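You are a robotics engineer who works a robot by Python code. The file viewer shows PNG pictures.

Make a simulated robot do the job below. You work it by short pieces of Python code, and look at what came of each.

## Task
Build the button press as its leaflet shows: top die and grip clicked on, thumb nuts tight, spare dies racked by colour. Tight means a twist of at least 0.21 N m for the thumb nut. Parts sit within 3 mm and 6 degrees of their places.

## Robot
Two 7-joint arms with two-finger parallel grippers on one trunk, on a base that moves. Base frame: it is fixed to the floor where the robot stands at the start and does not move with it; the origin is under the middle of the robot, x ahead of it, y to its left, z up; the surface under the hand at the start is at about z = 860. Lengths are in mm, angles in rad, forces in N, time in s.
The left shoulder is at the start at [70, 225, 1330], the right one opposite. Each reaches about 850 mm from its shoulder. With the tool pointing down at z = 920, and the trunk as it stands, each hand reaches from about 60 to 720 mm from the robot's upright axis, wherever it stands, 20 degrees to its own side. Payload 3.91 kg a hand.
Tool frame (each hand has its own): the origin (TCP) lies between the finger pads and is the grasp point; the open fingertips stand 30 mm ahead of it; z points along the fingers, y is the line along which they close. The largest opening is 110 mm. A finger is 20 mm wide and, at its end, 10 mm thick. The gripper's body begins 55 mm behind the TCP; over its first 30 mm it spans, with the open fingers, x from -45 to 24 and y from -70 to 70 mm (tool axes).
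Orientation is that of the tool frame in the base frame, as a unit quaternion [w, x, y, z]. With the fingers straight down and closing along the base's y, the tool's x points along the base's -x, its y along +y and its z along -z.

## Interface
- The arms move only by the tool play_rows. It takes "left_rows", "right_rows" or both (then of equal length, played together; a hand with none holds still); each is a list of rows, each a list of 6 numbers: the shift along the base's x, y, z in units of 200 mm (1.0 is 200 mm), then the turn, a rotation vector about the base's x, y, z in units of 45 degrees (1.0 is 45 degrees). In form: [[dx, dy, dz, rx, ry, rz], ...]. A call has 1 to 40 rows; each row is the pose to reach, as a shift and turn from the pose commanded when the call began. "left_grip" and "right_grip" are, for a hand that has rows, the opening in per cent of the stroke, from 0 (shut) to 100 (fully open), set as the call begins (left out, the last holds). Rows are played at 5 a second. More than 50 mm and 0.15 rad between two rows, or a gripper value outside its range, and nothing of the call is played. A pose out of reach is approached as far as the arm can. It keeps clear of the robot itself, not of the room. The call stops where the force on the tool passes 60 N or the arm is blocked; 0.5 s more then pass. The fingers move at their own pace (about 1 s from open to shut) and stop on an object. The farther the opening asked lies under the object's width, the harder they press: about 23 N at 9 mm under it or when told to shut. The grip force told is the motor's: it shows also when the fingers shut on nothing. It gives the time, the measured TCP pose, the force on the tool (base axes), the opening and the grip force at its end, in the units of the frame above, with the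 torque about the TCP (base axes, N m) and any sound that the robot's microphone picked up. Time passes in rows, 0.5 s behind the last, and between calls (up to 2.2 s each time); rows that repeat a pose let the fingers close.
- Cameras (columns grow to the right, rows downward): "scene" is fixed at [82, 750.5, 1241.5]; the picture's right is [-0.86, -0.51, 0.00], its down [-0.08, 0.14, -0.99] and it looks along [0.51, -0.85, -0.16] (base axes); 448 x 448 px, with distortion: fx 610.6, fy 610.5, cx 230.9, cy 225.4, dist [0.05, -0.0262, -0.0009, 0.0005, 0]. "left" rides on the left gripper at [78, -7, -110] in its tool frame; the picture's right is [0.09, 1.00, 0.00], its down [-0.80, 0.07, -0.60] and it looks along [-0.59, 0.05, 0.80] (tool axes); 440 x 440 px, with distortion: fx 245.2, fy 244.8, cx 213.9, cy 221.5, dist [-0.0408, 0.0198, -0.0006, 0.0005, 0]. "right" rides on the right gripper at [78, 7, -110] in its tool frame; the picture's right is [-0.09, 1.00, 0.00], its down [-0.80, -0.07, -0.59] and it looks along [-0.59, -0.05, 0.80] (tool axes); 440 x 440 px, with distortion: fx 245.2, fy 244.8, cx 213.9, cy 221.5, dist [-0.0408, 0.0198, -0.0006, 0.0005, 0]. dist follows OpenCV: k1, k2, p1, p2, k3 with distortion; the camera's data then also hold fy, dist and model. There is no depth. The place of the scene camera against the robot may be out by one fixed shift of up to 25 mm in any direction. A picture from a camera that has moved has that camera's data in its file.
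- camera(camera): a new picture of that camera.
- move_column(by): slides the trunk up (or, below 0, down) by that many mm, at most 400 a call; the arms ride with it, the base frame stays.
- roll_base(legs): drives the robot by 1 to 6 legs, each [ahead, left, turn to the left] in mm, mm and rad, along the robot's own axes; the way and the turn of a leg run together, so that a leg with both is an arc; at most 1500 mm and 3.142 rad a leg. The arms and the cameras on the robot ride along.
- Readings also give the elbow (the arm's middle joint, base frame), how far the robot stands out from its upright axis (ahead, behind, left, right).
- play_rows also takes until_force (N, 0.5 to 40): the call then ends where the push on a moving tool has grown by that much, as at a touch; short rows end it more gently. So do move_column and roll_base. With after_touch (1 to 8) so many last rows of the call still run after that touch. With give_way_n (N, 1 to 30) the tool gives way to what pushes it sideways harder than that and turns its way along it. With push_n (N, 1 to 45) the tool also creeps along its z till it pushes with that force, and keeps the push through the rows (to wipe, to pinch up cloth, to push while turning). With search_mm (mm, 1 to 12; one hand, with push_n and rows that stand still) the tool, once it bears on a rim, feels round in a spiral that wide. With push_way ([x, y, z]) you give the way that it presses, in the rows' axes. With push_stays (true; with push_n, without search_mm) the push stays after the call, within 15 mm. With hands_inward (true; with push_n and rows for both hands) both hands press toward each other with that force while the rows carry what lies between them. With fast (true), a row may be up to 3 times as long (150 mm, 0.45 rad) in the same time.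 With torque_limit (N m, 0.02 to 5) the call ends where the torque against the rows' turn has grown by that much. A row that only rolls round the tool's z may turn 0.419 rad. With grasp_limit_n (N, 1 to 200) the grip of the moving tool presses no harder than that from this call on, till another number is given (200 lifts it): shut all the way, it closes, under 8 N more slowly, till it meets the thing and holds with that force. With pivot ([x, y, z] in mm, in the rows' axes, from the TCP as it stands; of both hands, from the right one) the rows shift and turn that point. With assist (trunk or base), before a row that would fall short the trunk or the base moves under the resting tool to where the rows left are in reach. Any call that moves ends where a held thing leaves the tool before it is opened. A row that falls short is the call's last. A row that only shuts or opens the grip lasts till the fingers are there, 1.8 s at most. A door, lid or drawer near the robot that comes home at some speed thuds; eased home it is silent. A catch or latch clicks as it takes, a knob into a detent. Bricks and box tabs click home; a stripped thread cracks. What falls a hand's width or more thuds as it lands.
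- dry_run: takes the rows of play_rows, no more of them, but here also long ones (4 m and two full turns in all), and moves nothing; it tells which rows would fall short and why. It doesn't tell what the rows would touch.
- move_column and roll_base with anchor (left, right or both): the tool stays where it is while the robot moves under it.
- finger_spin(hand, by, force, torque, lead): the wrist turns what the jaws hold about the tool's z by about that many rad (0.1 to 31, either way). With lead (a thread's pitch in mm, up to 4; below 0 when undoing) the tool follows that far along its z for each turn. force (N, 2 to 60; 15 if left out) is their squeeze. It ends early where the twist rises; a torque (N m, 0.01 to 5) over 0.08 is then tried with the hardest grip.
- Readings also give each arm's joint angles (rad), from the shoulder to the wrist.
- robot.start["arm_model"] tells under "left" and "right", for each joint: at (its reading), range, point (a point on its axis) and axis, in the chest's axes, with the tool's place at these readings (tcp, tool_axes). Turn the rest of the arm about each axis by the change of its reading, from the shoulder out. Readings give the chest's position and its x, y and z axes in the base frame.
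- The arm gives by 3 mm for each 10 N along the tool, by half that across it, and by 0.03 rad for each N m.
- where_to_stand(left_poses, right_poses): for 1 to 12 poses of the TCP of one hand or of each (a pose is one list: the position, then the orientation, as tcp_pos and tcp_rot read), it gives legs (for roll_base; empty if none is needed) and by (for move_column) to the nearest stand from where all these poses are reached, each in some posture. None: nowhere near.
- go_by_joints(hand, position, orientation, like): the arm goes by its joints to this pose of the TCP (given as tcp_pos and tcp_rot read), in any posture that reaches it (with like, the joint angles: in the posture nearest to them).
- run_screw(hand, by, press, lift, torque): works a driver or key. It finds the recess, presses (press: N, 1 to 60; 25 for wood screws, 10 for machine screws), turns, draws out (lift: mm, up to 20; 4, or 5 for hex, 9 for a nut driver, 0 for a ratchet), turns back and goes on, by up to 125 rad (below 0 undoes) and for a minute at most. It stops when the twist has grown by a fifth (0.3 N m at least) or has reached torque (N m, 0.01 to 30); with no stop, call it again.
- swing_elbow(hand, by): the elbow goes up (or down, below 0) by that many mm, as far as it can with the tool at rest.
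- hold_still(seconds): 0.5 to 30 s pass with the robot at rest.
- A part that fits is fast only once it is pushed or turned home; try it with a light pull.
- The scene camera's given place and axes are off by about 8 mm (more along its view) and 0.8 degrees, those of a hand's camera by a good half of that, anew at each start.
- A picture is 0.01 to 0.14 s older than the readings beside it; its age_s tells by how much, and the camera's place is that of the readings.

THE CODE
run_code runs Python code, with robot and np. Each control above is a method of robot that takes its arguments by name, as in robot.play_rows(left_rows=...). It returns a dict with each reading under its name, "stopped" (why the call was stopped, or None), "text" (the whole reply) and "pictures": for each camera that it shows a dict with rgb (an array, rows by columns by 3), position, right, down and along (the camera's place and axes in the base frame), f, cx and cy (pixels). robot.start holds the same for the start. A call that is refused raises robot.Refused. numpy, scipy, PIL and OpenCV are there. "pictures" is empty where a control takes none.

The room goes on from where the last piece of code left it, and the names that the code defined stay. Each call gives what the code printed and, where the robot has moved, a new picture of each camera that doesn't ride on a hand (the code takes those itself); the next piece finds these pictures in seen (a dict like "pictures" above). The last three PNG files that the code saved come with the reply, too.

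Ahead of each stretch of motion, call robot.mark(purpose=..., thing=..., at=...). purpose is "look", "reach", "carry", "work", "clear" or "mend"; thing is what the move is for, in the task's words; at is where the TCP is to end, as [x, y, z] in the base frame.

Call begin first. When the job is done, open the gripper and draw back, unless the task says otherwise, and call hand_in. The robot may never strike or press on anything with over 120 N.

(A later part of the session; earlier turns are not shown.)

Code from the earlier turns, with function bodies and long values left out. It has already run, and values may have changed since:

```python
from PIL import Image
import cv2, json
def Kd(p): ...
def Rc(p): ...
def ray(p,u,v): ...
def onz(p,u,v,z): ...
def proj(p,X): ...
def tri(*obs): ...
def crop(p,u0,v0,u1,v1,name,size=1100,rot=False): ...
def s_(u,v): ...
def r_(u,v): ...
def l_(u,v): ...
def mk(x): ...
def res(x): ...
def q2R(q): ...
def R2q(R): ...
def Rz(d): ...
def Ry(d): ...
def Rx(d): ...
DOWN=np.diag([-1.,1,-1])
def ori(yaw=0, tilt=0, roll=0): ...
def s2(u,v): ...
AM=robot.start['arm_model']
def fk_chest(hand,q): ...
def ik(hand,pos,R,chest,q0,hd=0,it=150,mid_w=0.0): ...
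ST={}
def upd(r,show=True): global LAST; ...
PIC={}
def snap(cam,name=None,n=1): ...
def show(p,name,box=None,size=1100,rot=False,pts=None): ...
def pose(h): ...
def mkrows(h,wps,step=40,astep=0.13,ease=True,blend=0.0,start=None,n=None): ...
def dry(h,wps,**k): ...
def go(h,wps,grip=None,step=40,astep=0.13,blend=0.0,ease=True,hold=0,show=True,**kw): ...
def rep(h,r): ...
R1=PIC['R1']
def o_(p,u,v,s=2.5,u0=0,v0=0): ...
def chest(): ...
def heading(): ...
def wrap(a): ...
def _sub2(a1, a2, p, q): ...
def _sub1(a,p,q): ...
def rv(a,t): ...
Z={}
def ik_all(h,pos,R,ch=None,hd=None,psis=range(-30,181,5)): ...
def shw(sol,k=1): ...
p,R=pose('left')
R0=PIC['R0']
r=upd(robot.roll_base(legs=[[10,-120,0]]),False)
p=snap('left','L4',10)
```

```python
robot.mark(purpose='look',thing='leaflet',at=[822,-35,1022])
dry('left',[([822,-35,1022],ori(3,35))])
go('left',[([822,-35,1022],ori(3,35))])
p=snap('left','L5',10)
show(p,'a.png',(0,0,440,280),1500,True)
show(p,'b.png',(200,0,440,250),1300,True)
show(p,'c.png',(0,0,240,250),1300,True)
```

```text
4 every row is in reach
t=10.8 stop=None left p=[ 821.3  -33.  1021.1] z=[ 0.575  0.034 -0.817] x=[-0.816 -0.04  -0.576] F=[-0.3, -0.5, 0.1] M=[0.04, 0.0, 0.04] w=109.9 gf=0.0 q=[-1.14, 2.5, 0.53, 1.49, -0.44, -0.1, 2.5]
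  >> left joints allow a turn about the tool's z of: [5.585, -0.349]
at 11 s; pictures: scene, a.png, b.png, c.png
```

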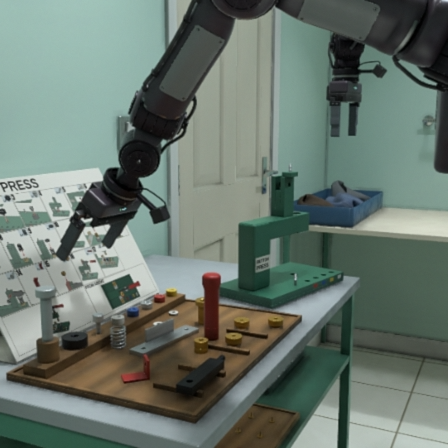

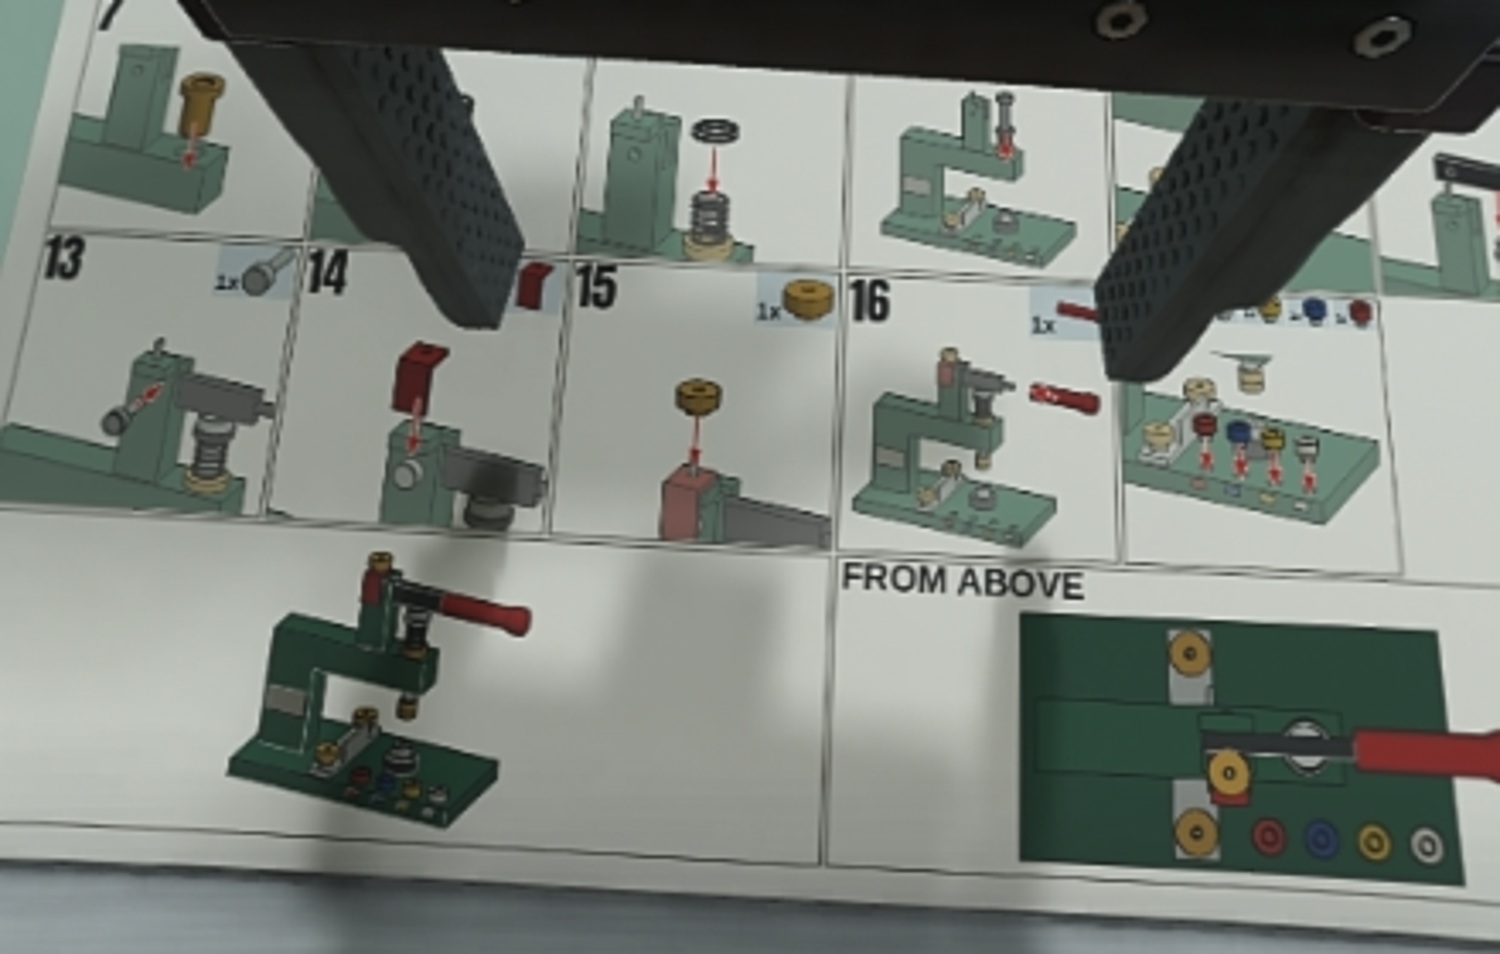

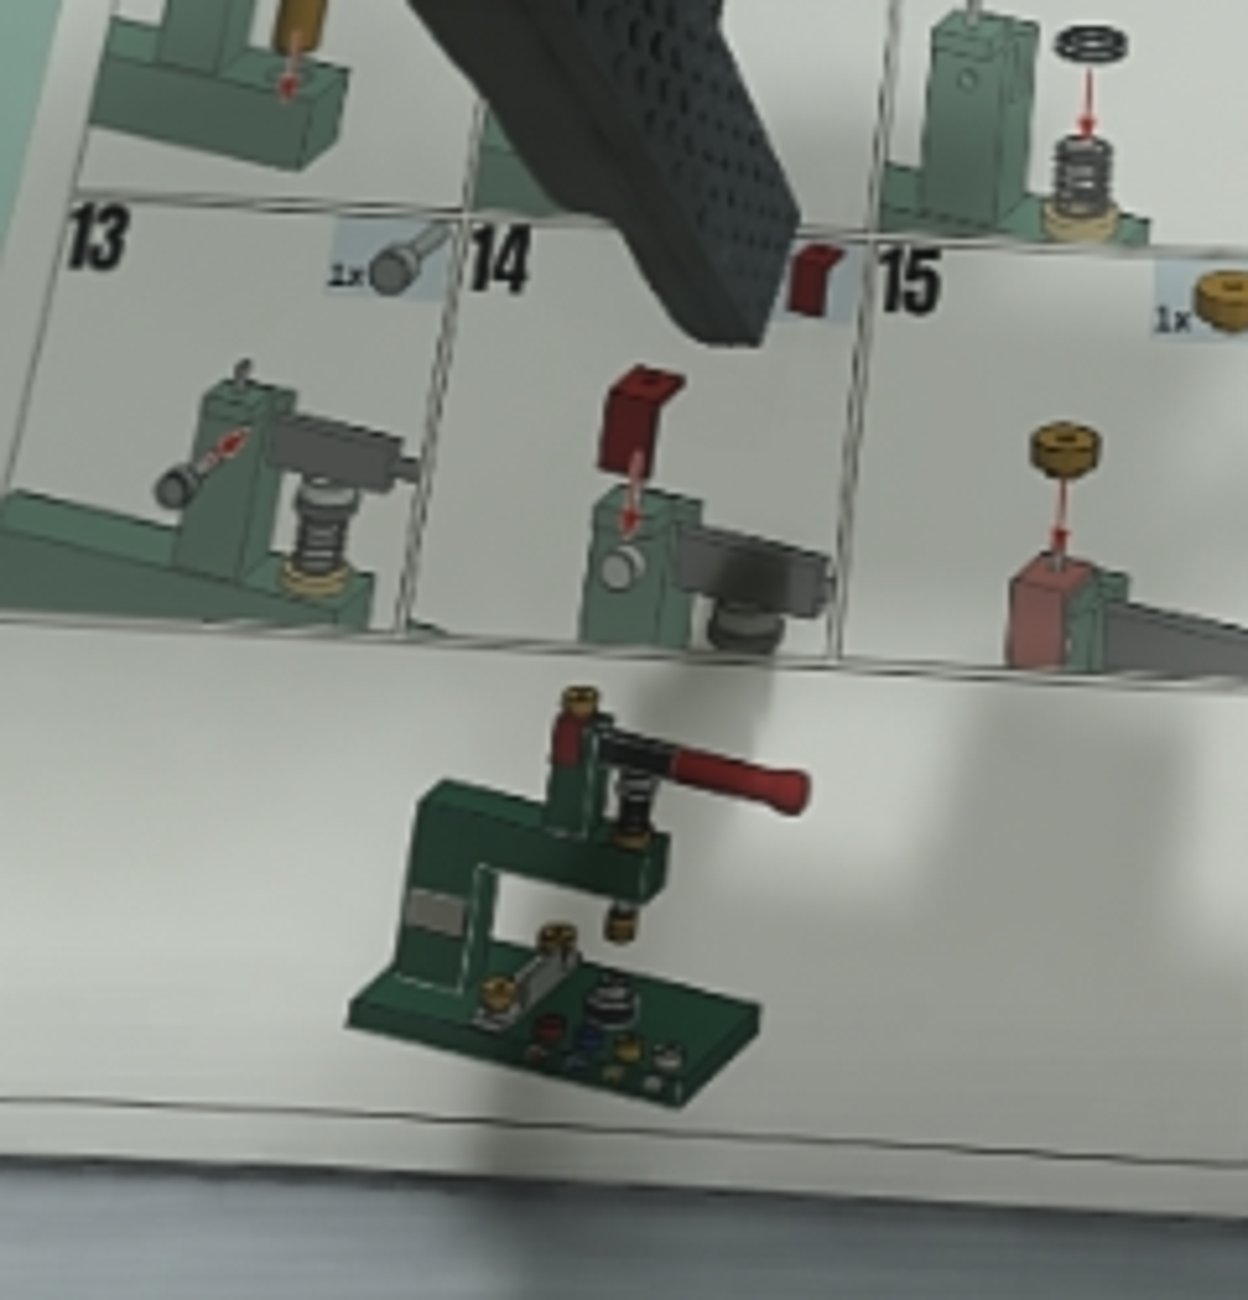

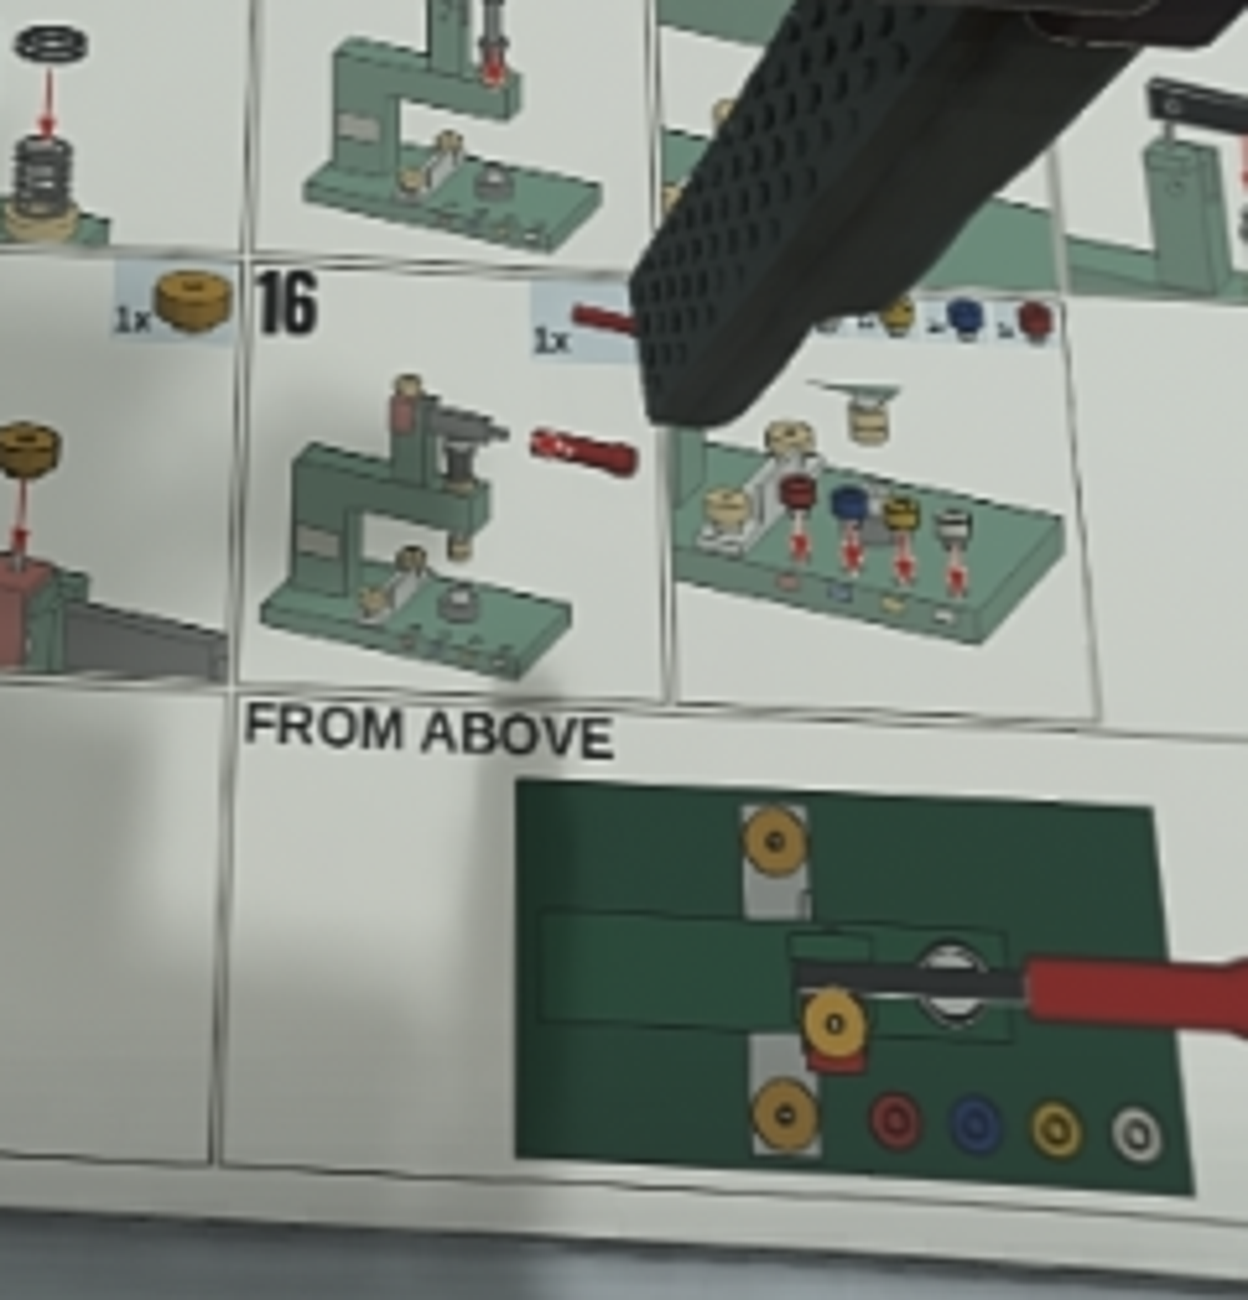

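```python
from PIL import ImageDraw
def rectify(p,O,ex,ey,w,h,res):
    xs=(np.arange(int(w*res))+.5)/res; ys=(np.arange(int(h*res))+.5)/res
    X,Y=np.meshgrid(xs,ys); Pw=O+X[...,None]*ex+Y[...,None]*ey
    uv=fproj(p,Pw.reshape(-1,3)).reshape(X.shape+(2,)).astype(np.float32)
    return cv2.remap(p['rgb'],uv[...,0],uv[...,1],cv2.INTER_CUBIC)
def fproj(p,X):
    c=(np.atleast_2d(np.array(X,float))-p['position'])@Rc(p); x=c[:,0]/c[:,2];y=c[:,1]/c[:,2]
    k1,k2,p1,p2,k3=p['dist']; r2=x*x+y*y; g=1+k1*r2+k2*r2*r2
    return np.c_[p['f']*(x*g+2*p1*x*y+p2*(r2+2*x*x))+p['cx'],p['fy']*(y*g+p1*(r2+2*y*y)+2*p2*x*y)+p['cy']]
def view(p,name,box,size=1200,marks=None,lines=None,grid=10,gain=1.0,gamma=1.0):
    u0,v0,u1,v1=[int(b) for b in box]; s=size/max(u1-u0,v1-v0)
    M=np.array([[s,0,-(u0-.5)*s-.5],[0,s,-(v0-.5)*s-.5]])
    a=np.clip(((p['rgb']/255.)**gamma)*255*gain,0,255).astype(np.uint8)
    im=Image.fromarray(cv2.warpAffine(a,M,(int((u1-u0)*s),int((v1-v0)*s)),flags=cv2.INTER_CUBIC)); d=ImageDraw.Draw(im)
    T=lambda u,v:((u-u0+.5)*s-.5,(v-v0+.5)*s-.5)
    if grid:
        for u in range((u0//grid+1)*grid,u1,grid): x,_=T(u,0); d.line([x,0,x,8],fill=(255,255,0)); d.text((x+2,8),str(u),fill=(255,255,0))
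        for v in range((v0//grid+1)*grid,v1,grid): _,y=T(0,v); d.line([0,y,8,y],fill=(255,255,0)); d.text((10,y-5),str(v),fill=(255,255,0))
    for m in (marks if marks is not None else []):
        x,y=T(*m); d.line([x-5,y,x+5,y],fill=(255,0,255)); d.line([x,y-5,x,y+5],fill=(255,0,255))
    for l in (lines or []):
        d.line([T(*q) for q in l],fill=(0,255,255),width=1)
    if name: im.save(name)
    VW[name]=(p,u0,v0,s); return im
VW={}
def px(name,x,y):
    p,u0,v0,s=VW[name]; return (p,(x+.5)/s+u0-.5,(y+.5)/s+v0-.5)
A=np.array([836,-260,864.5]);B=np.array([802.5,149,864]);T=np.array([976,-248,1124.])
ex=(A-B)/np.linalg.norm(A-B); ey=(A-T); ey-=ex*(ey@ex); ey/=np.linalg.norm(ey); O=B-ey*295
Image.fromarray(rectify(PIC['L5'],O+ex*240+ey*200,ex,ey,140,90,10)).save('a.png')
def tool2w(p,X): return p['tcp']+np.atleast_2d(np.array(X,float))@p['R'].T
ims=[]
for k in ['L1','R1']:
    p=PIC[k]; F=[[x,y,30] for x in(10,-10) for y in(-65,-55,55,65)]
    print(k,fproj(p,tool2w(p,F)).round(1).tolist(), (p['R'].T@(p['position']-p['tcp'])).round(1))
    ims+=[view(p,None,b,600,marks=fproj(p,tool2w(p,F)),gamma=.6) for b in [(75,155,145,225),(270,155,340,225)]]
def tile(ims,name,cols=2):
    w=max(i.size[0] for i in ims);h=max(i.size[1] for i in ims);n=len(ims);im=Image.new('RGB',(w*cols,h*((n+cols-1)//cols)))
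    for k,i in enumerate(ims): im.paste(i,(w*(k%cols),h*(k//cols)))
    im.save(name)
tile(ims,'b.png')
```

```text
L1 [[110.5, 163.9], [127.0, 165.2], [302.9, 179.7], [318.1, 181.1], [115.2, 192.5], [130.5, 193.6], [294.1, 206.1], [308.3, 207.3]] [  74.9   -7.6 -110.3]
R1 [[112.1, 184.6], [127.1, 183.3], [300.7, 169.1], [317.0, 167.8], [121.6, 210.2], [135.6, 209.1], [297.2, 196.8], [312.3, 195.7]] [  78.1    7.1 -110.6]
at 11 s; pictures: a.png, b.png
```

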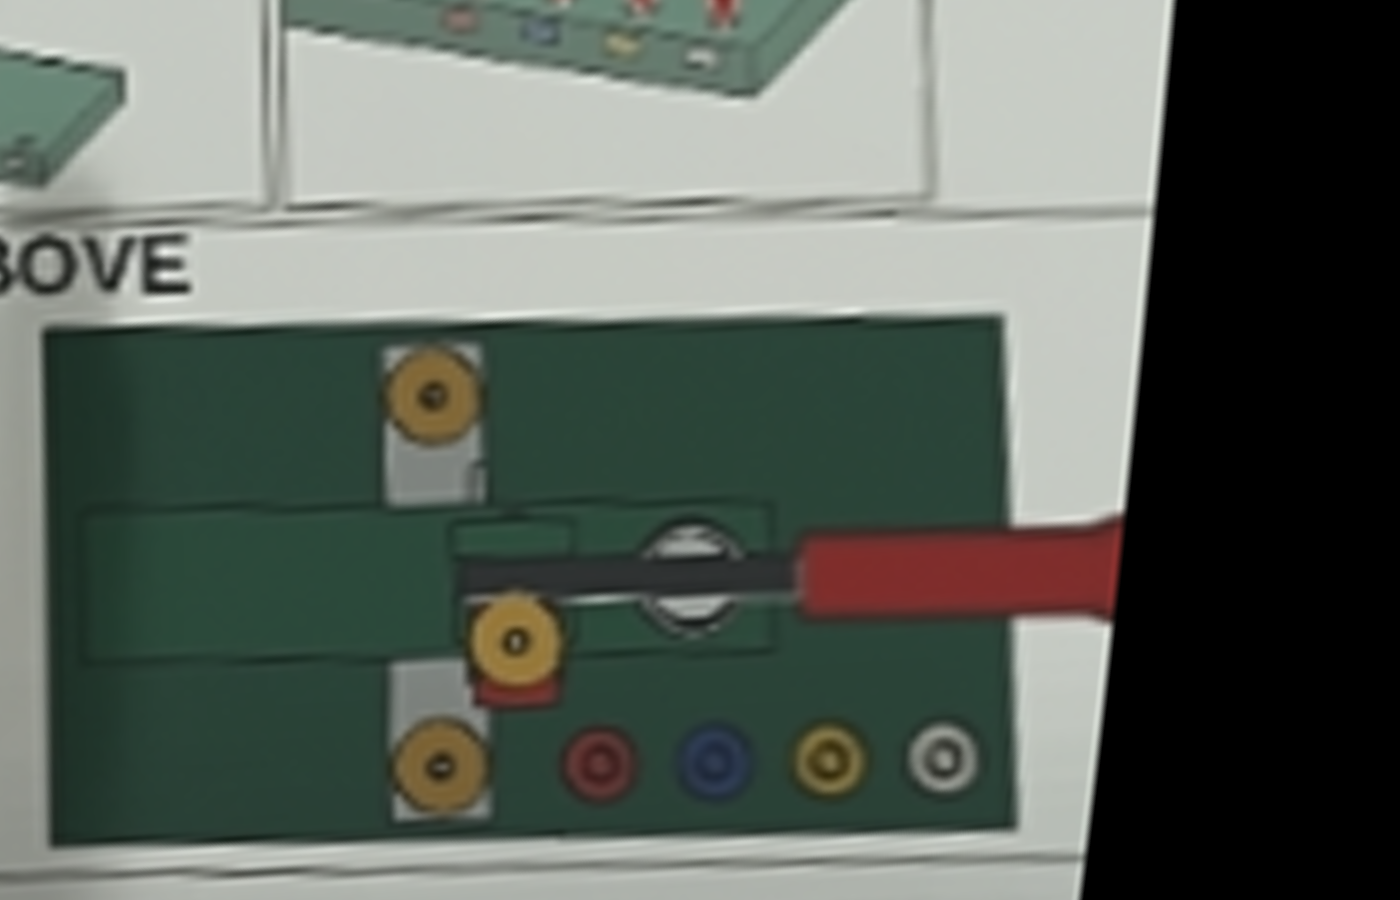

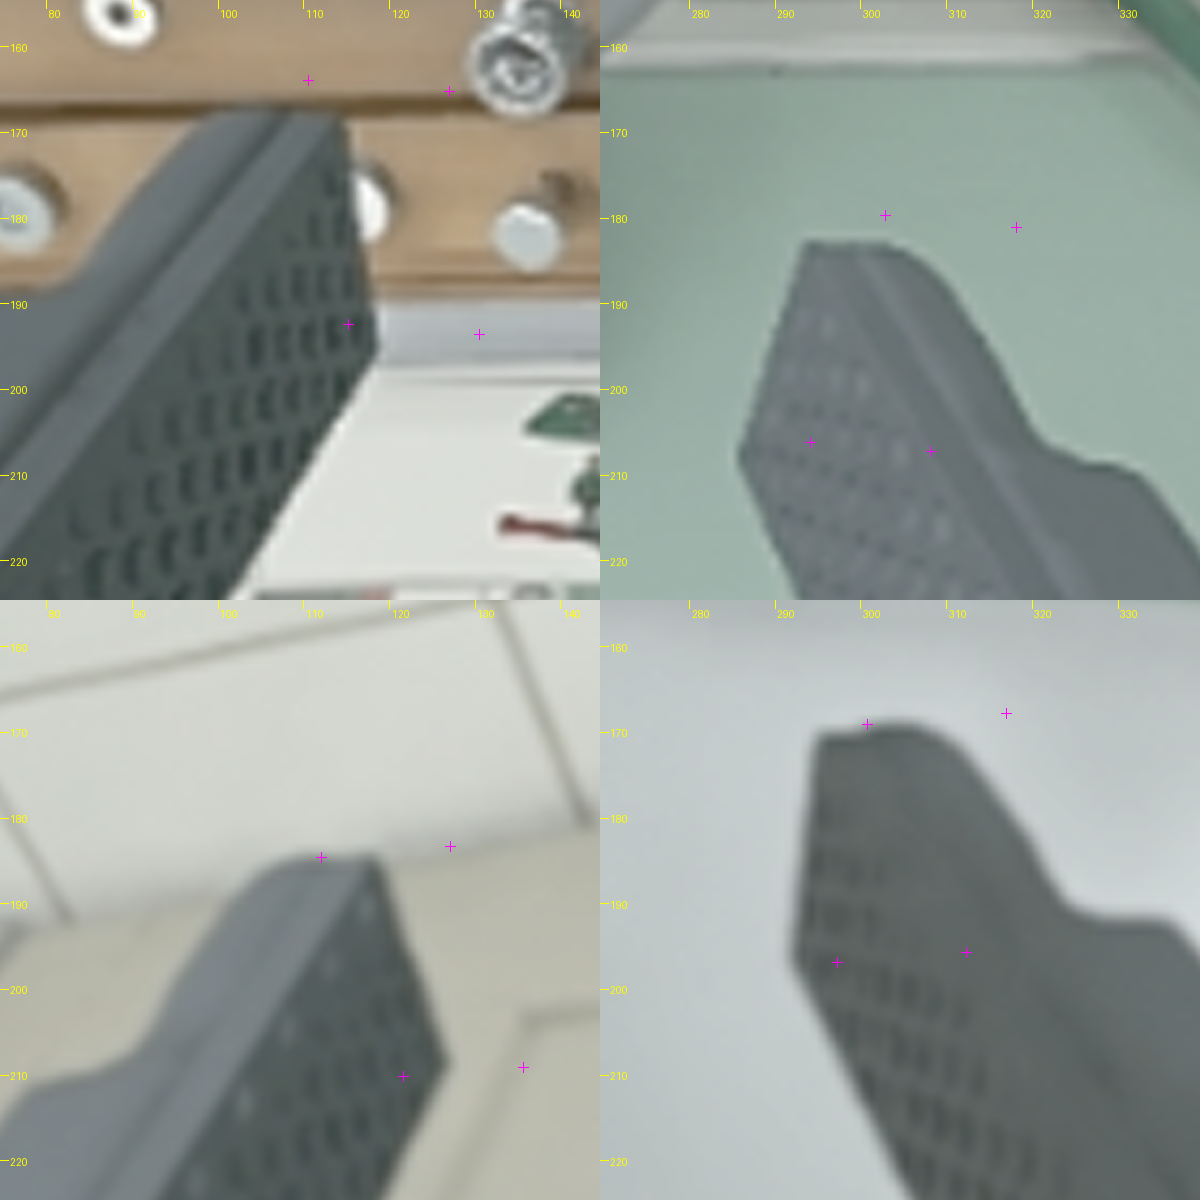

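```python
for k,p in PIC.items():
    print(k,(p['R'].T@(p['position']-p['tcp'])).round(1),(p['R'].T@Rc(p)).T.round(4).tolist(),p['age_s'])
r=robot.camera(camera='left');print({k:v for k,v in r.items() if k!='pictures'})
view(PIC['L1'],'a.png',(0,25,130,200),1300,gamma=.8)
view(PIC['L1'],'b.png',(100,25,230,210),1300,gamma=.8)
view(PIC['L2'],'c.png',(0,0,320,210),1600,gamma=.8)
```

```text
L0 [  75.8   -7.1 -110.3] [[0.0873, 0.9962, -0.001], [-0.8012, 0.0696, -0.5943], [-0.592, 0.0527, 0.8042]] 0.044
R0 [  79.1    7.7 -108.5] [[-0.0874, 0.9962, -0.0024], [-0.8014, -0.0717, -0.5938], [-0.5917, -0.05, 0.8046]] 0.046
L1 [  74.9   -7.6 -110.3] [[0.0897, 0.996, -0.0007], [-0.8026, 0.0719, -0.5923], [-0.5898, 0.0537, 0.8058]] 0.049
R1 [  78.1    7.1 -110.6] [[-0.0892, 0.9961, -0.0006], [-0.8009, -0.072, -0.5945], [-0.5922, -0.0526, 0.804]] 0.051
L2 [  77.1   -6.8 -110.1] [[0.0869, 0.9962, 0.0012], [-0.8018, 0.0707, -0.5934], [-0.5912, 0.0506, 0.805]] 0.031
L3 [  78.5   -6.9 -108.7] [[0.0898, 0.9959, -0.0004], [-0.7996, 0.0719, -0.5961], [-0.5937, 0.0539, 0.8029]] 0.034
L4 [  77.8   -6.8 -109.2] [[0.0882, 0.9961, -0.0006], [-0.8008, 0.0706, -0.5946], [-0.5924, 0.0529, 0.804]] 0.038
R2 [  79.8    6.1 -109.4] [[-0.0885, 0.9961, 0.002], [-0.7997, -0.0698, -0.5965], [-0.594, -0.0544, 0.8026]] 0.04
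L5 [  77.3   -5.9 -109.9] [[0.0865, 0.9962, 0.004], [-0.8007, 0.072, -0.5949], [-0.5929, 0.0483, 0.8038]] 0.042
{'stopped': None, 'text': 'taken', 'taken': ''}
at 11 s; pictures: a.png, b.png, c.png
```

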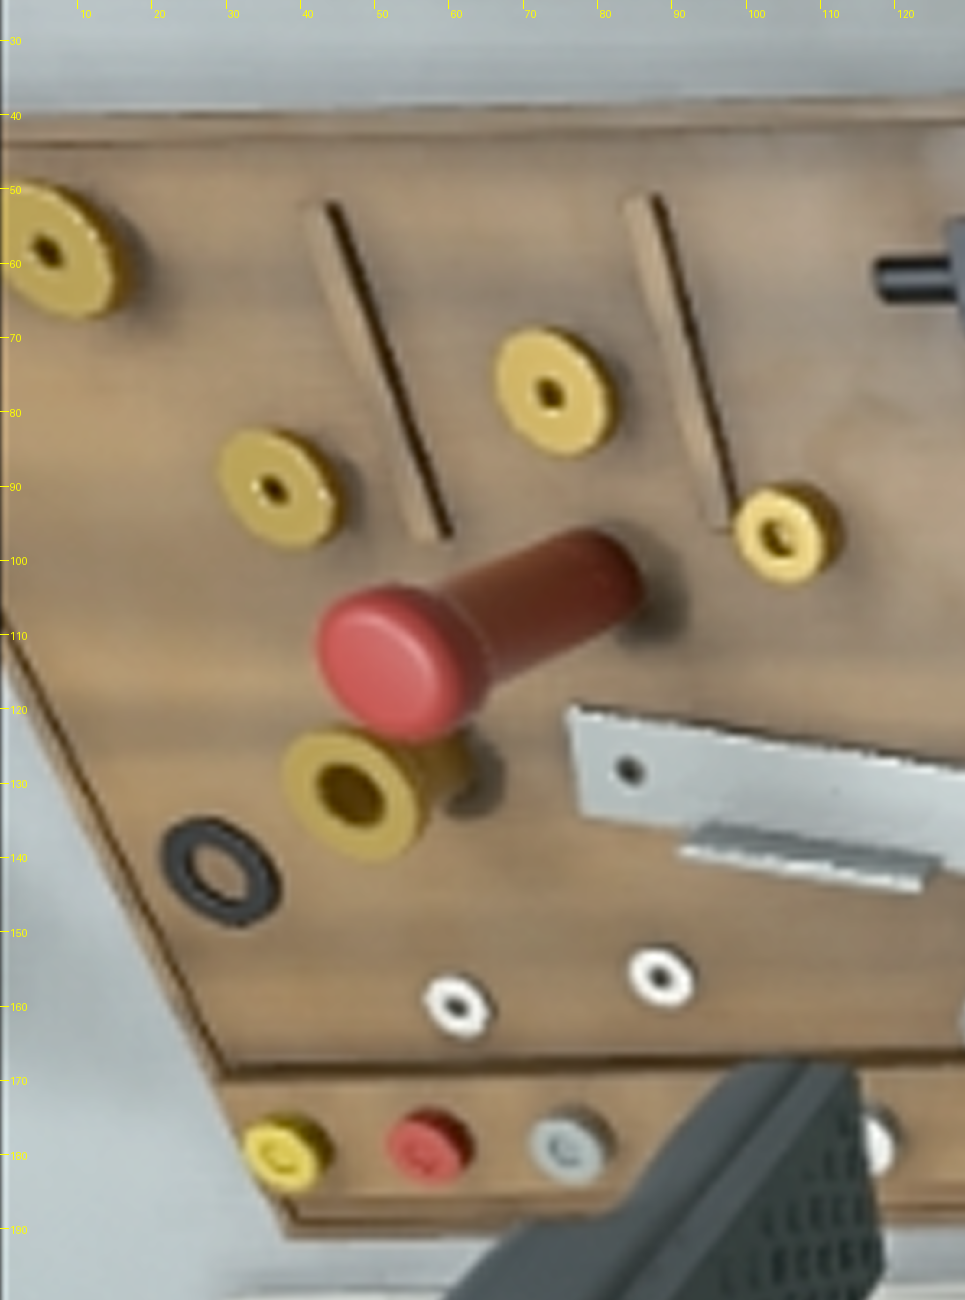

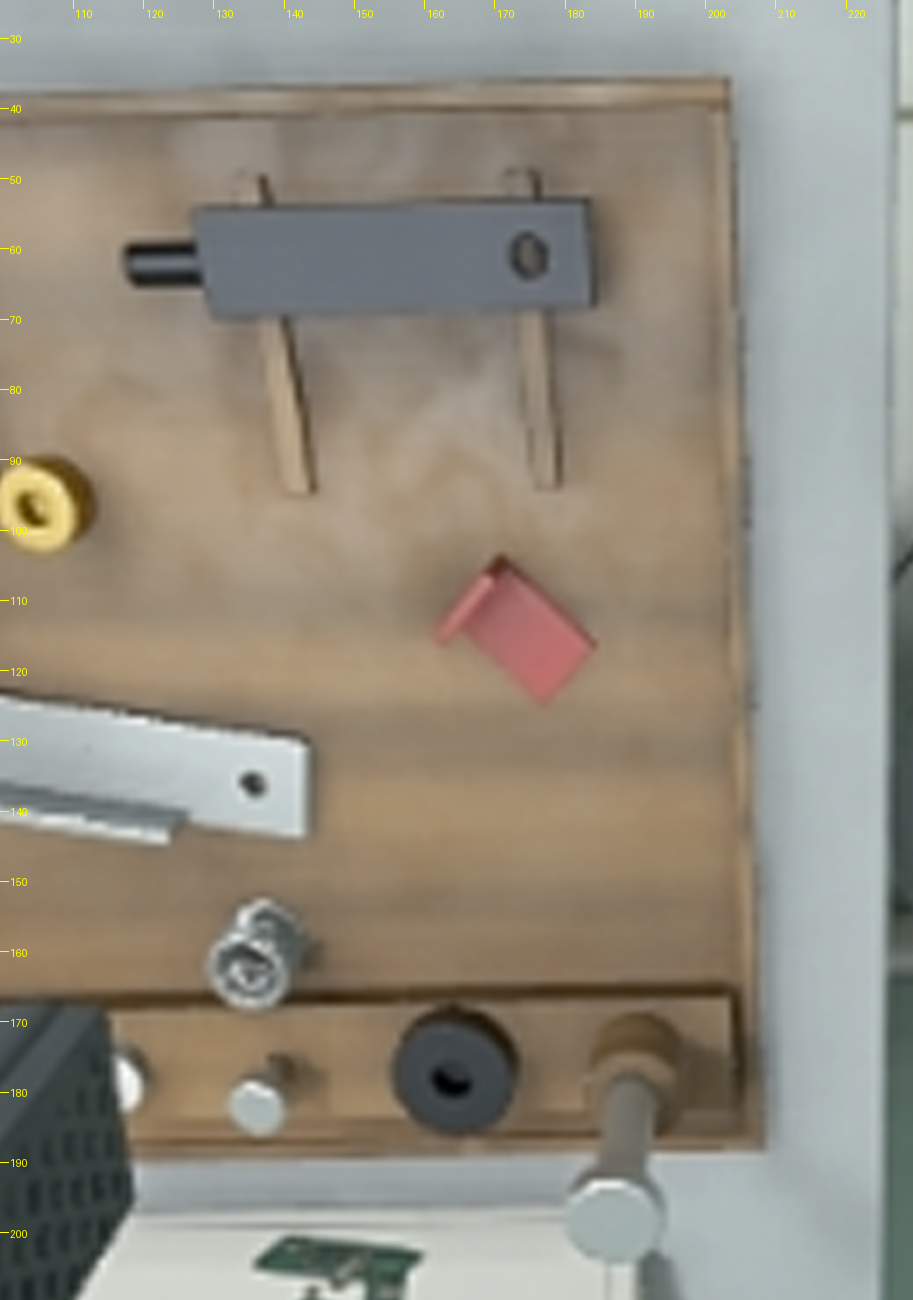

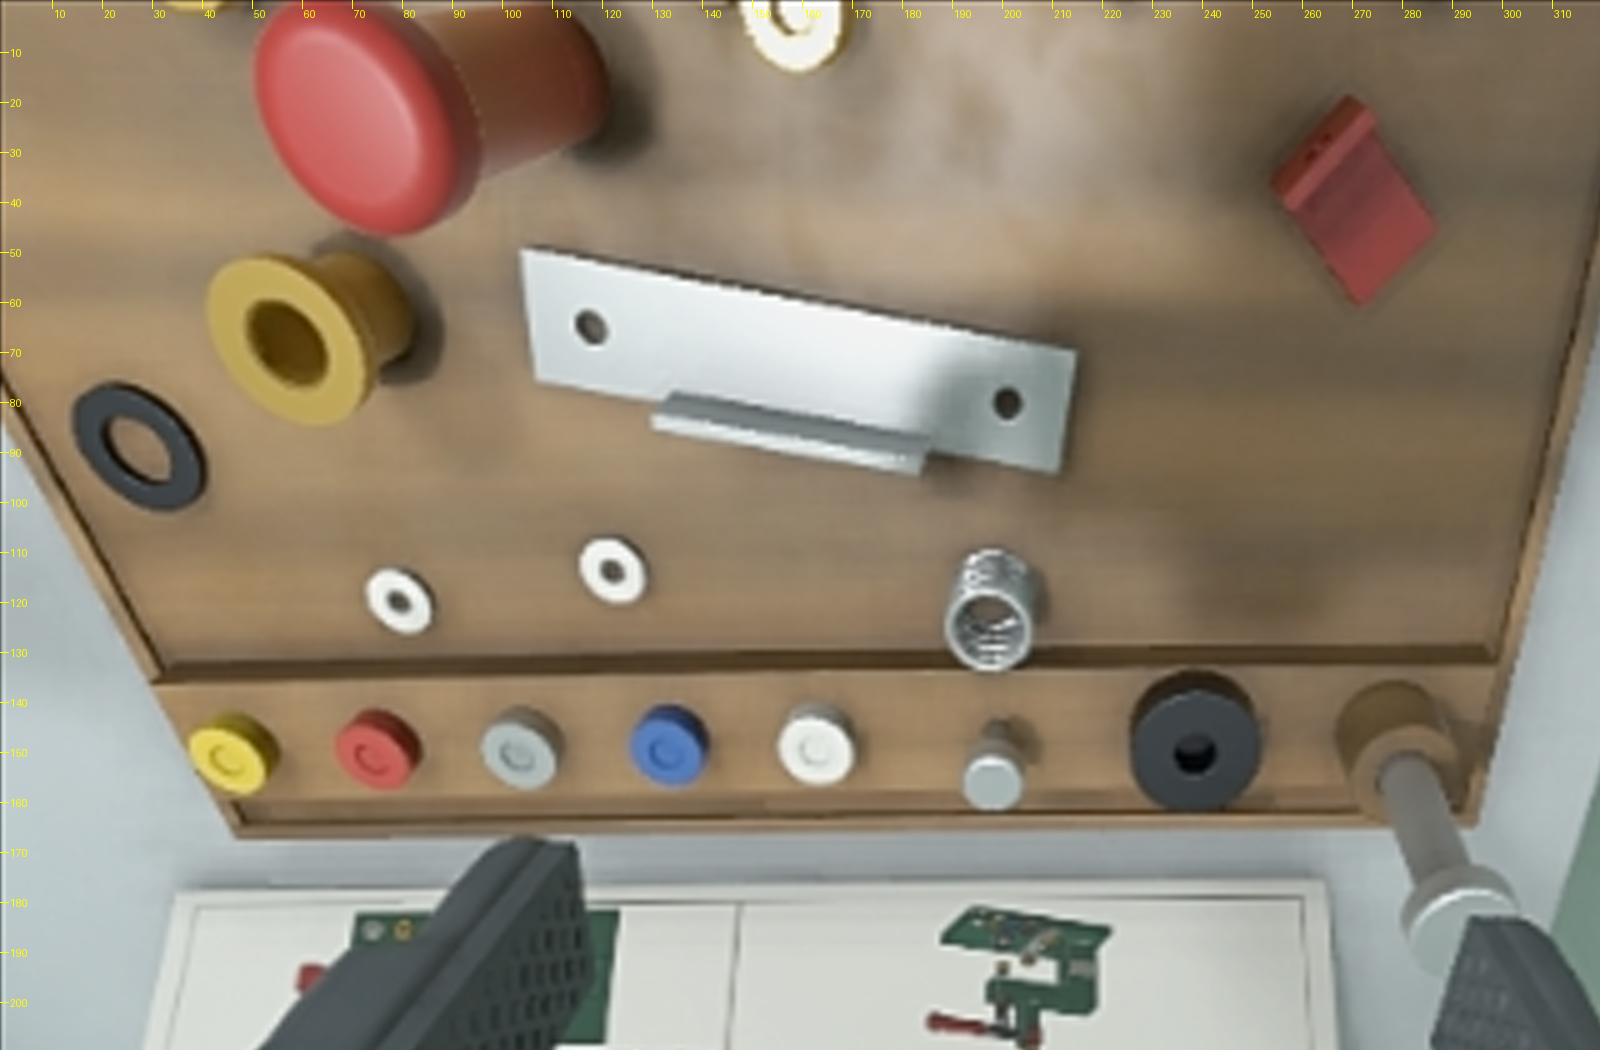

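```python
V1=dict(VW)
OBS=[]  # (picname, pointname, u, v, sigma)
def add(vname,pic,d,sig=0.4,vw=None):
    p,u0,v0,s=(vw or VW)[vname]; assert p is PIC[pic],pic
    for k,(x,y) in d.items(): OBS.append((pic,k,(x+.5)/s+u0-.5,(y+.5)/s+v0-.5,sig))
add('a.png','L1',dict(nutA=(46,252),nutB=(274,489),nutC=(549,395),tdie=(778,537),bush=(350,795),ring=(220,872),w1=(457,1007),w2=(660,977),fh1=(629,771),fc1=(568,706),fc2=(582,814),yellow=(281,1157),red=(425,1152),grey=(566,1150),trBR=(288,1238)))
add('b.png','L1',dict(levh=(528,256),lev1=(192,209),lev2=(589,199),lev3=(596,306),lev4=(210,320),fh2=(252,784),fc3=(308,738),fc4=(305,836),spring=(250,967),pin=(256,1107),holder=(452,1079),ram=(611,1221),k1=(597,645),k2=(545,706),trFL=(729,78),trBL=(765,1149)))
add('c.png','L2',dict(bush=(287,341),ring=(139,447),w1=(399,601),w2=(612,571),fh1=(591,327),fh2=(1008,402),fc1=(521,248),fc2=(537,378),fc3=(1077,352),fc4=(1060,472),yellow=(227,760),red=(372,755),grey=(518,755),blue=(665,752),white=(815,751),pin=(992,783),holder=(1194,751),spring=(989,630),k1=(1438,229),k2=(1361,305),trBR=(237,838),trBL=(1478,825)))
def addraw(pic,d,sig=.4):
    for k,(u,v) in d.items(): OBS.append((pic,k,u,v,sig))
s=600/70
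FING=[('left',110,x,sy,u0+(a+.5)/s-.5,155+(b+.5)/s-.5) for x,sy,u0,a,b in [(1,-1,75,346,117),(-1,-1,75,379,355),(1,1,270,203,241),(-1,1,270,138,457)]]+\
     [('right',110,x,sy,u0+(a+.5)/s-.5,155+(b+.5)/s-.5) for x,sy,u0,a,b in [(1,-1,75,379,255),(-1,-1,75,450,462),(1,1,270,216,132),(-1,1,270,190,360)]]
PIC['S0']=snap('scene',None,12)
view(PIC['L0'],'a.png',(0,90,140,250),1200,gamma=.8)
view(PIC['R0'],'b.png',(270,85,440,260),1300,gamma=.8)
view(PIC['S0'],'c.png',(0,260,310,425),1700,gamma=.8)
```

```text
at 11 s; pictures: a.png, b.png, c.png
```

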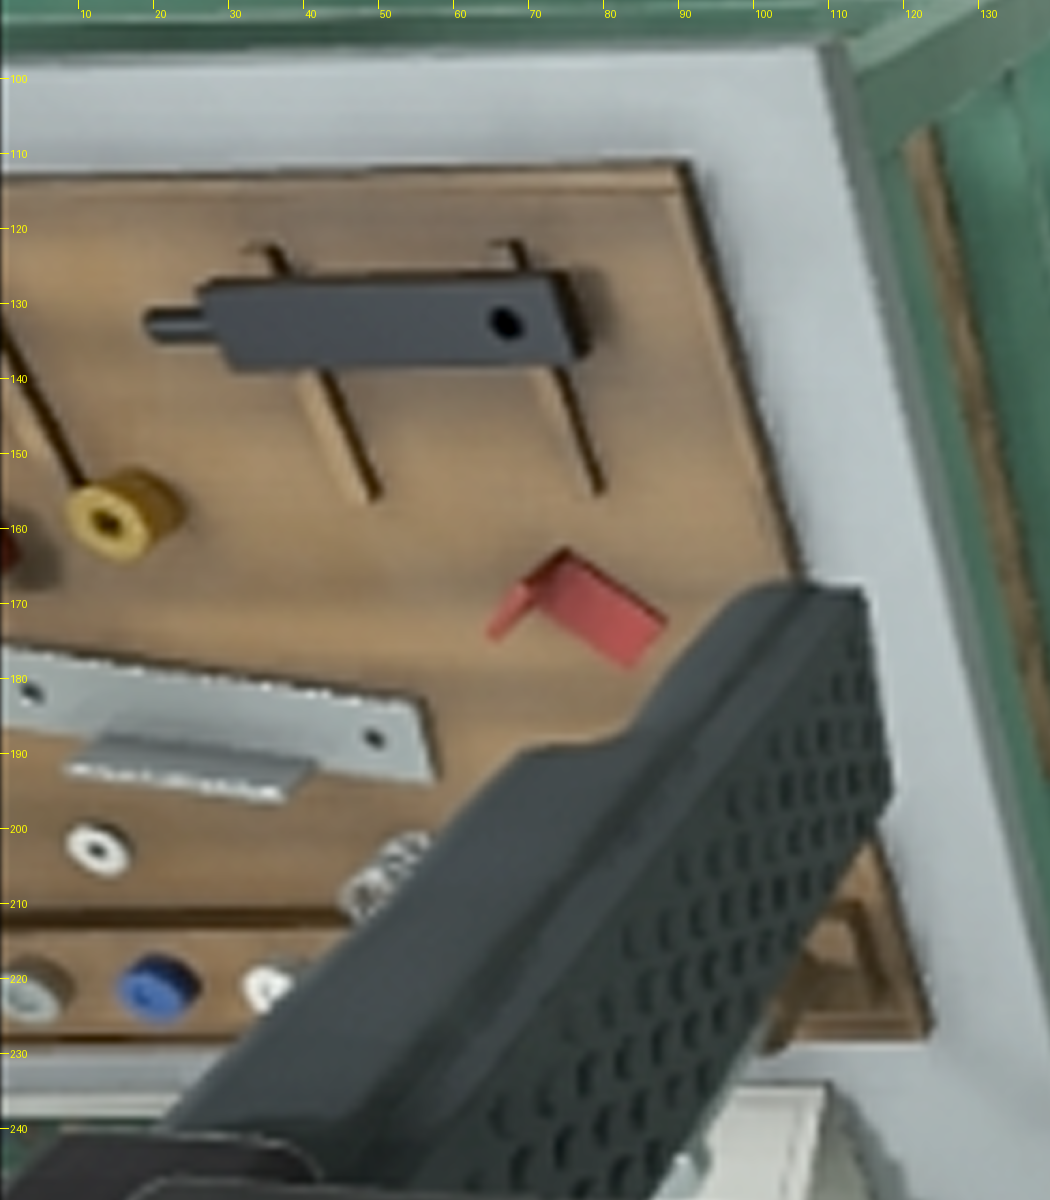

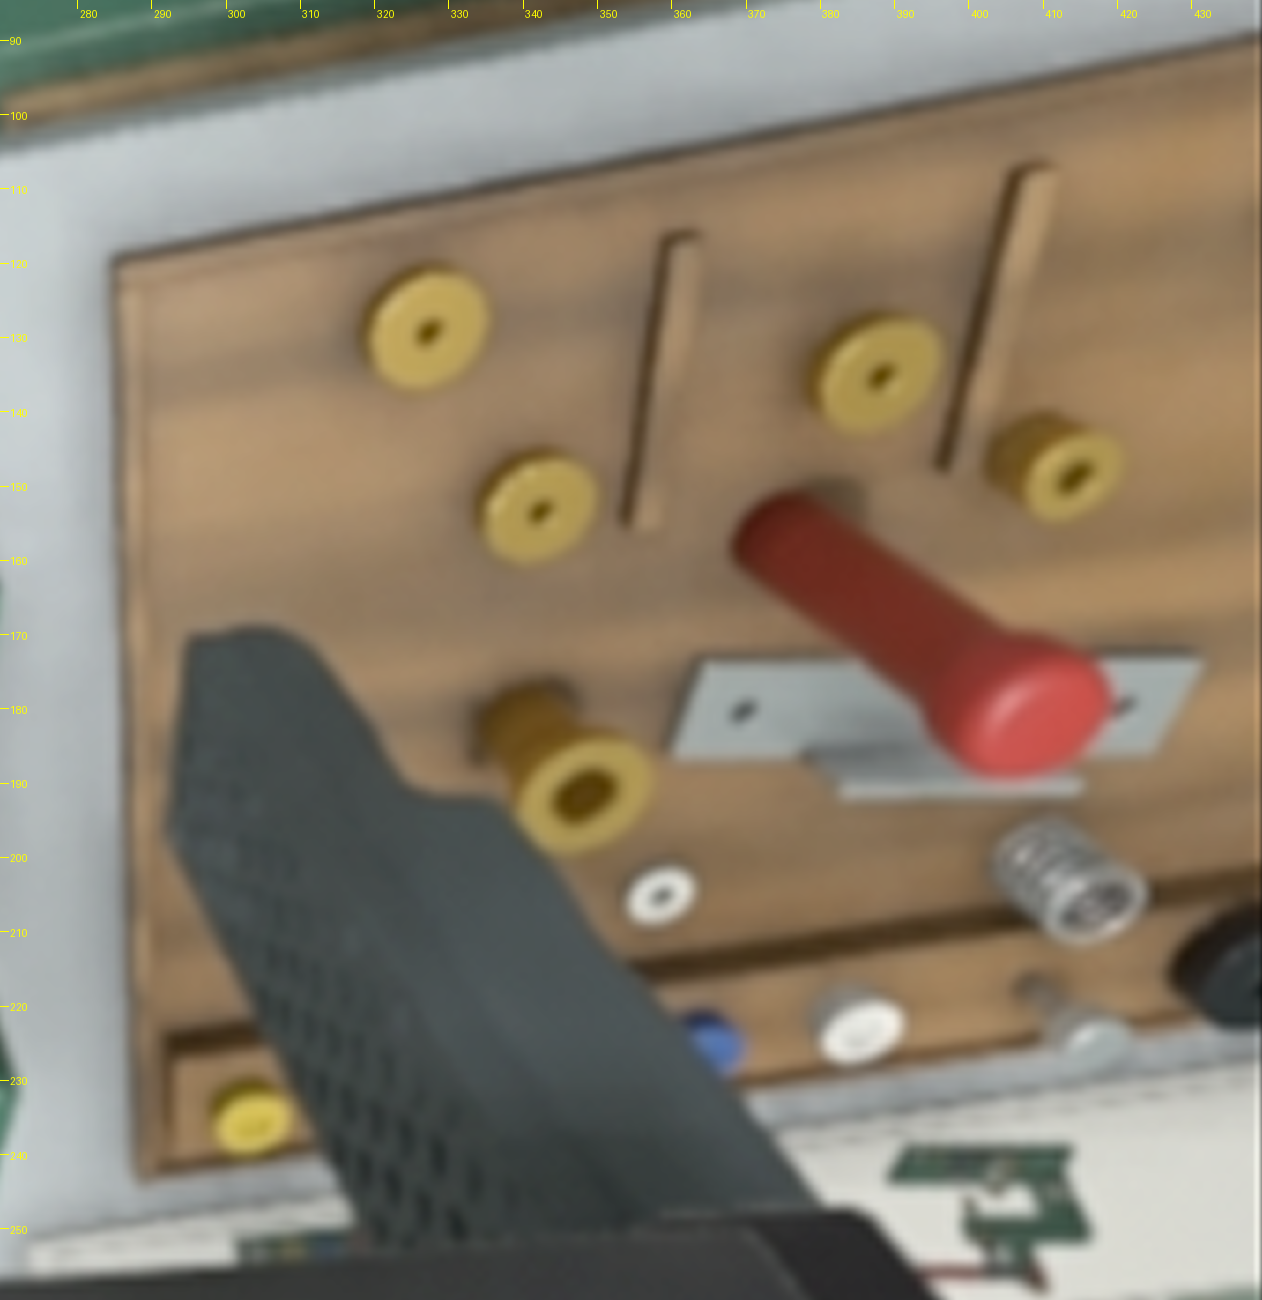

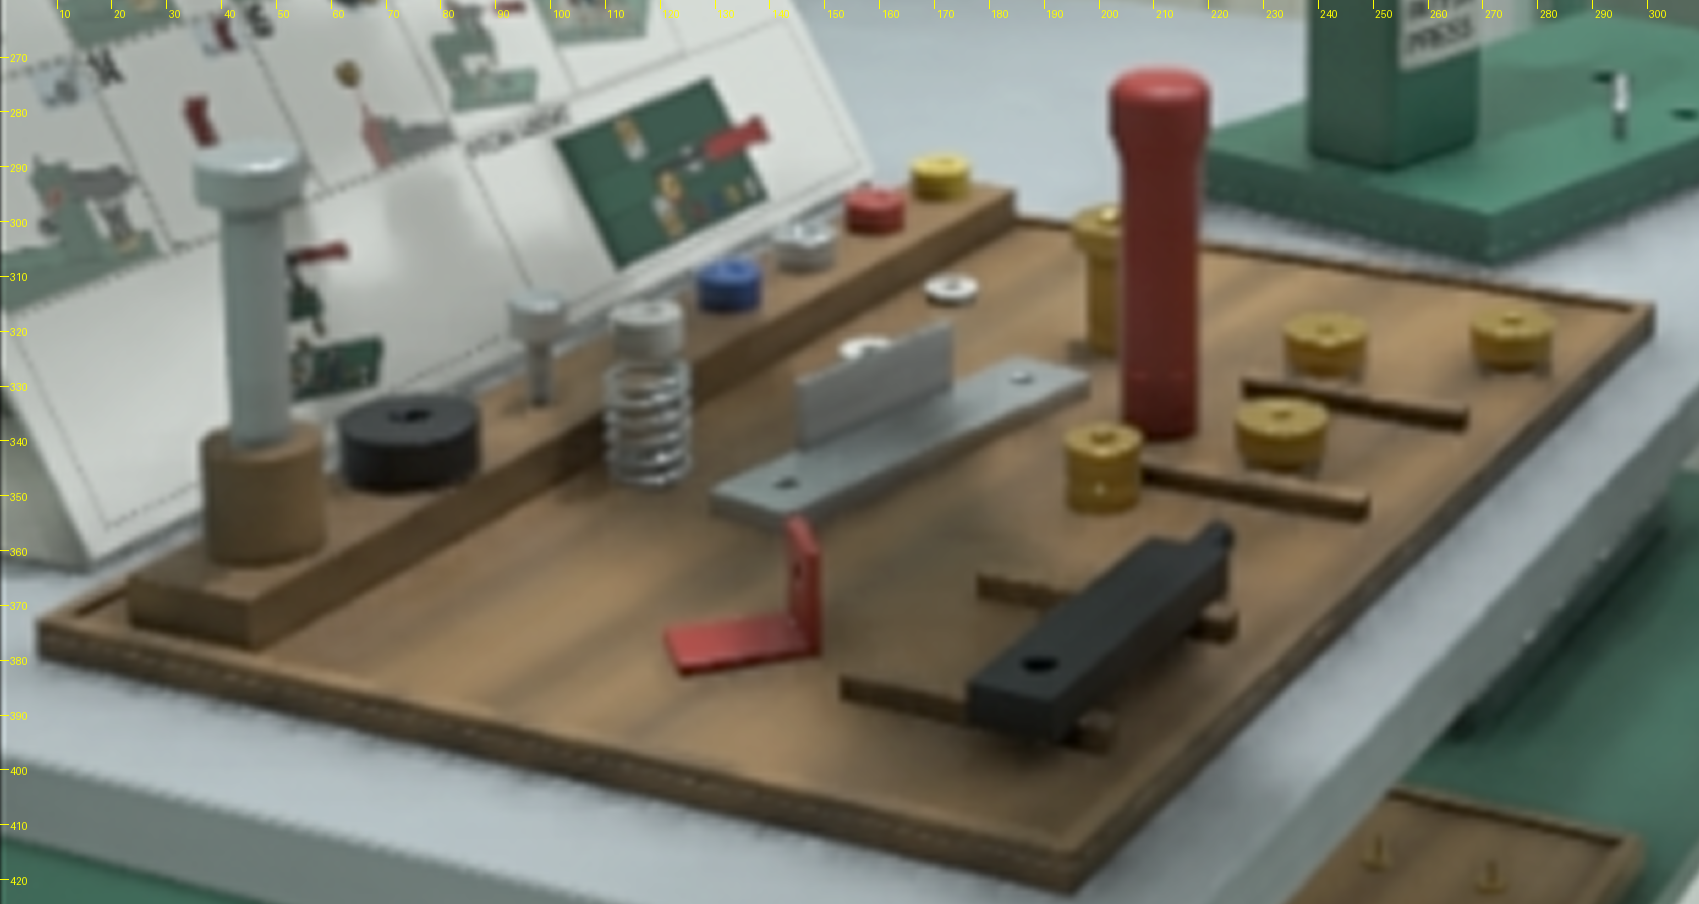

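```python
add('a.png','L0',dict(levh=(506,323),lev1=(196,289),lev2=(546,278),lev3=(574,362),lev4=(233,372),tdie=(107,523),fh1=(31,692),fh2=(374,739),fc3=(412,705),fc4=(433,783),w2=(97,850),blue=(149,995),k1=(667,621),k2=(629,671),trFL=(682,163),trBL=(928,1041)))
add('b.png','R0',dict(nutA=(429,332),nutB=(540,511),nutC=(881,376),tdie=(1074,478),bush=(585,796),fh1=(743,711),fc1=(700,660),fc2=(669,759),fc3=(1204,654),fc4=(1158,754),w2=(661,896),yellow=(253,1123),white=(862,1030),pin=(1095,1041),spring=(1097,904),trBR=(140,1182),trFR=(116,263)))
add('c.png','S0',dict(nutA=(1512,322),nutB=(1326,329),nutC=(1282,415),tdie=(1103,439),fh1=(1021,378),fh2=(787,483),fc1=(1089,373),fc2=(1020,357),fc3=(783,511),fc4=(711,488),w1=(951,286),w2=(870,348),yellow=(940,165),red=(875,199),grey=(804,234),blue=(729,271),white=(646,313),pin=(538,302),holder=(409,415),ram=(249,159),spring=(648,369),levh=(1040,664),lev2=(1052,701),lev3=(970,684),lev4=(1150,540),k1=(680,667),k2=(665,630),trFL=(1075,856),trBL=(38,621),trFR=(1655,305),grip=(1160,80)),sig=.5)
add('a.png','L1',dict(grip=(378,655)),sig=.8,vw=V1);add('b.png','R0',dict(grip=(1030,712)),sig=.8);add('c.png','L2',dict(grip=(345,117)),sig=1.2,vw=V1)
view(PIC['R0'],'a.png',(110,140,285,270),1500,gamma=.7)
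view(PIC['R1'],'b.png',(220,40,440,190),1600,gamma=.7)
view(PIC['S0'],'c.png',(210,155,355,315),1400,gamma=.7)
```

```text
at 11 s; pictures: a.png, b.png, c.png
```

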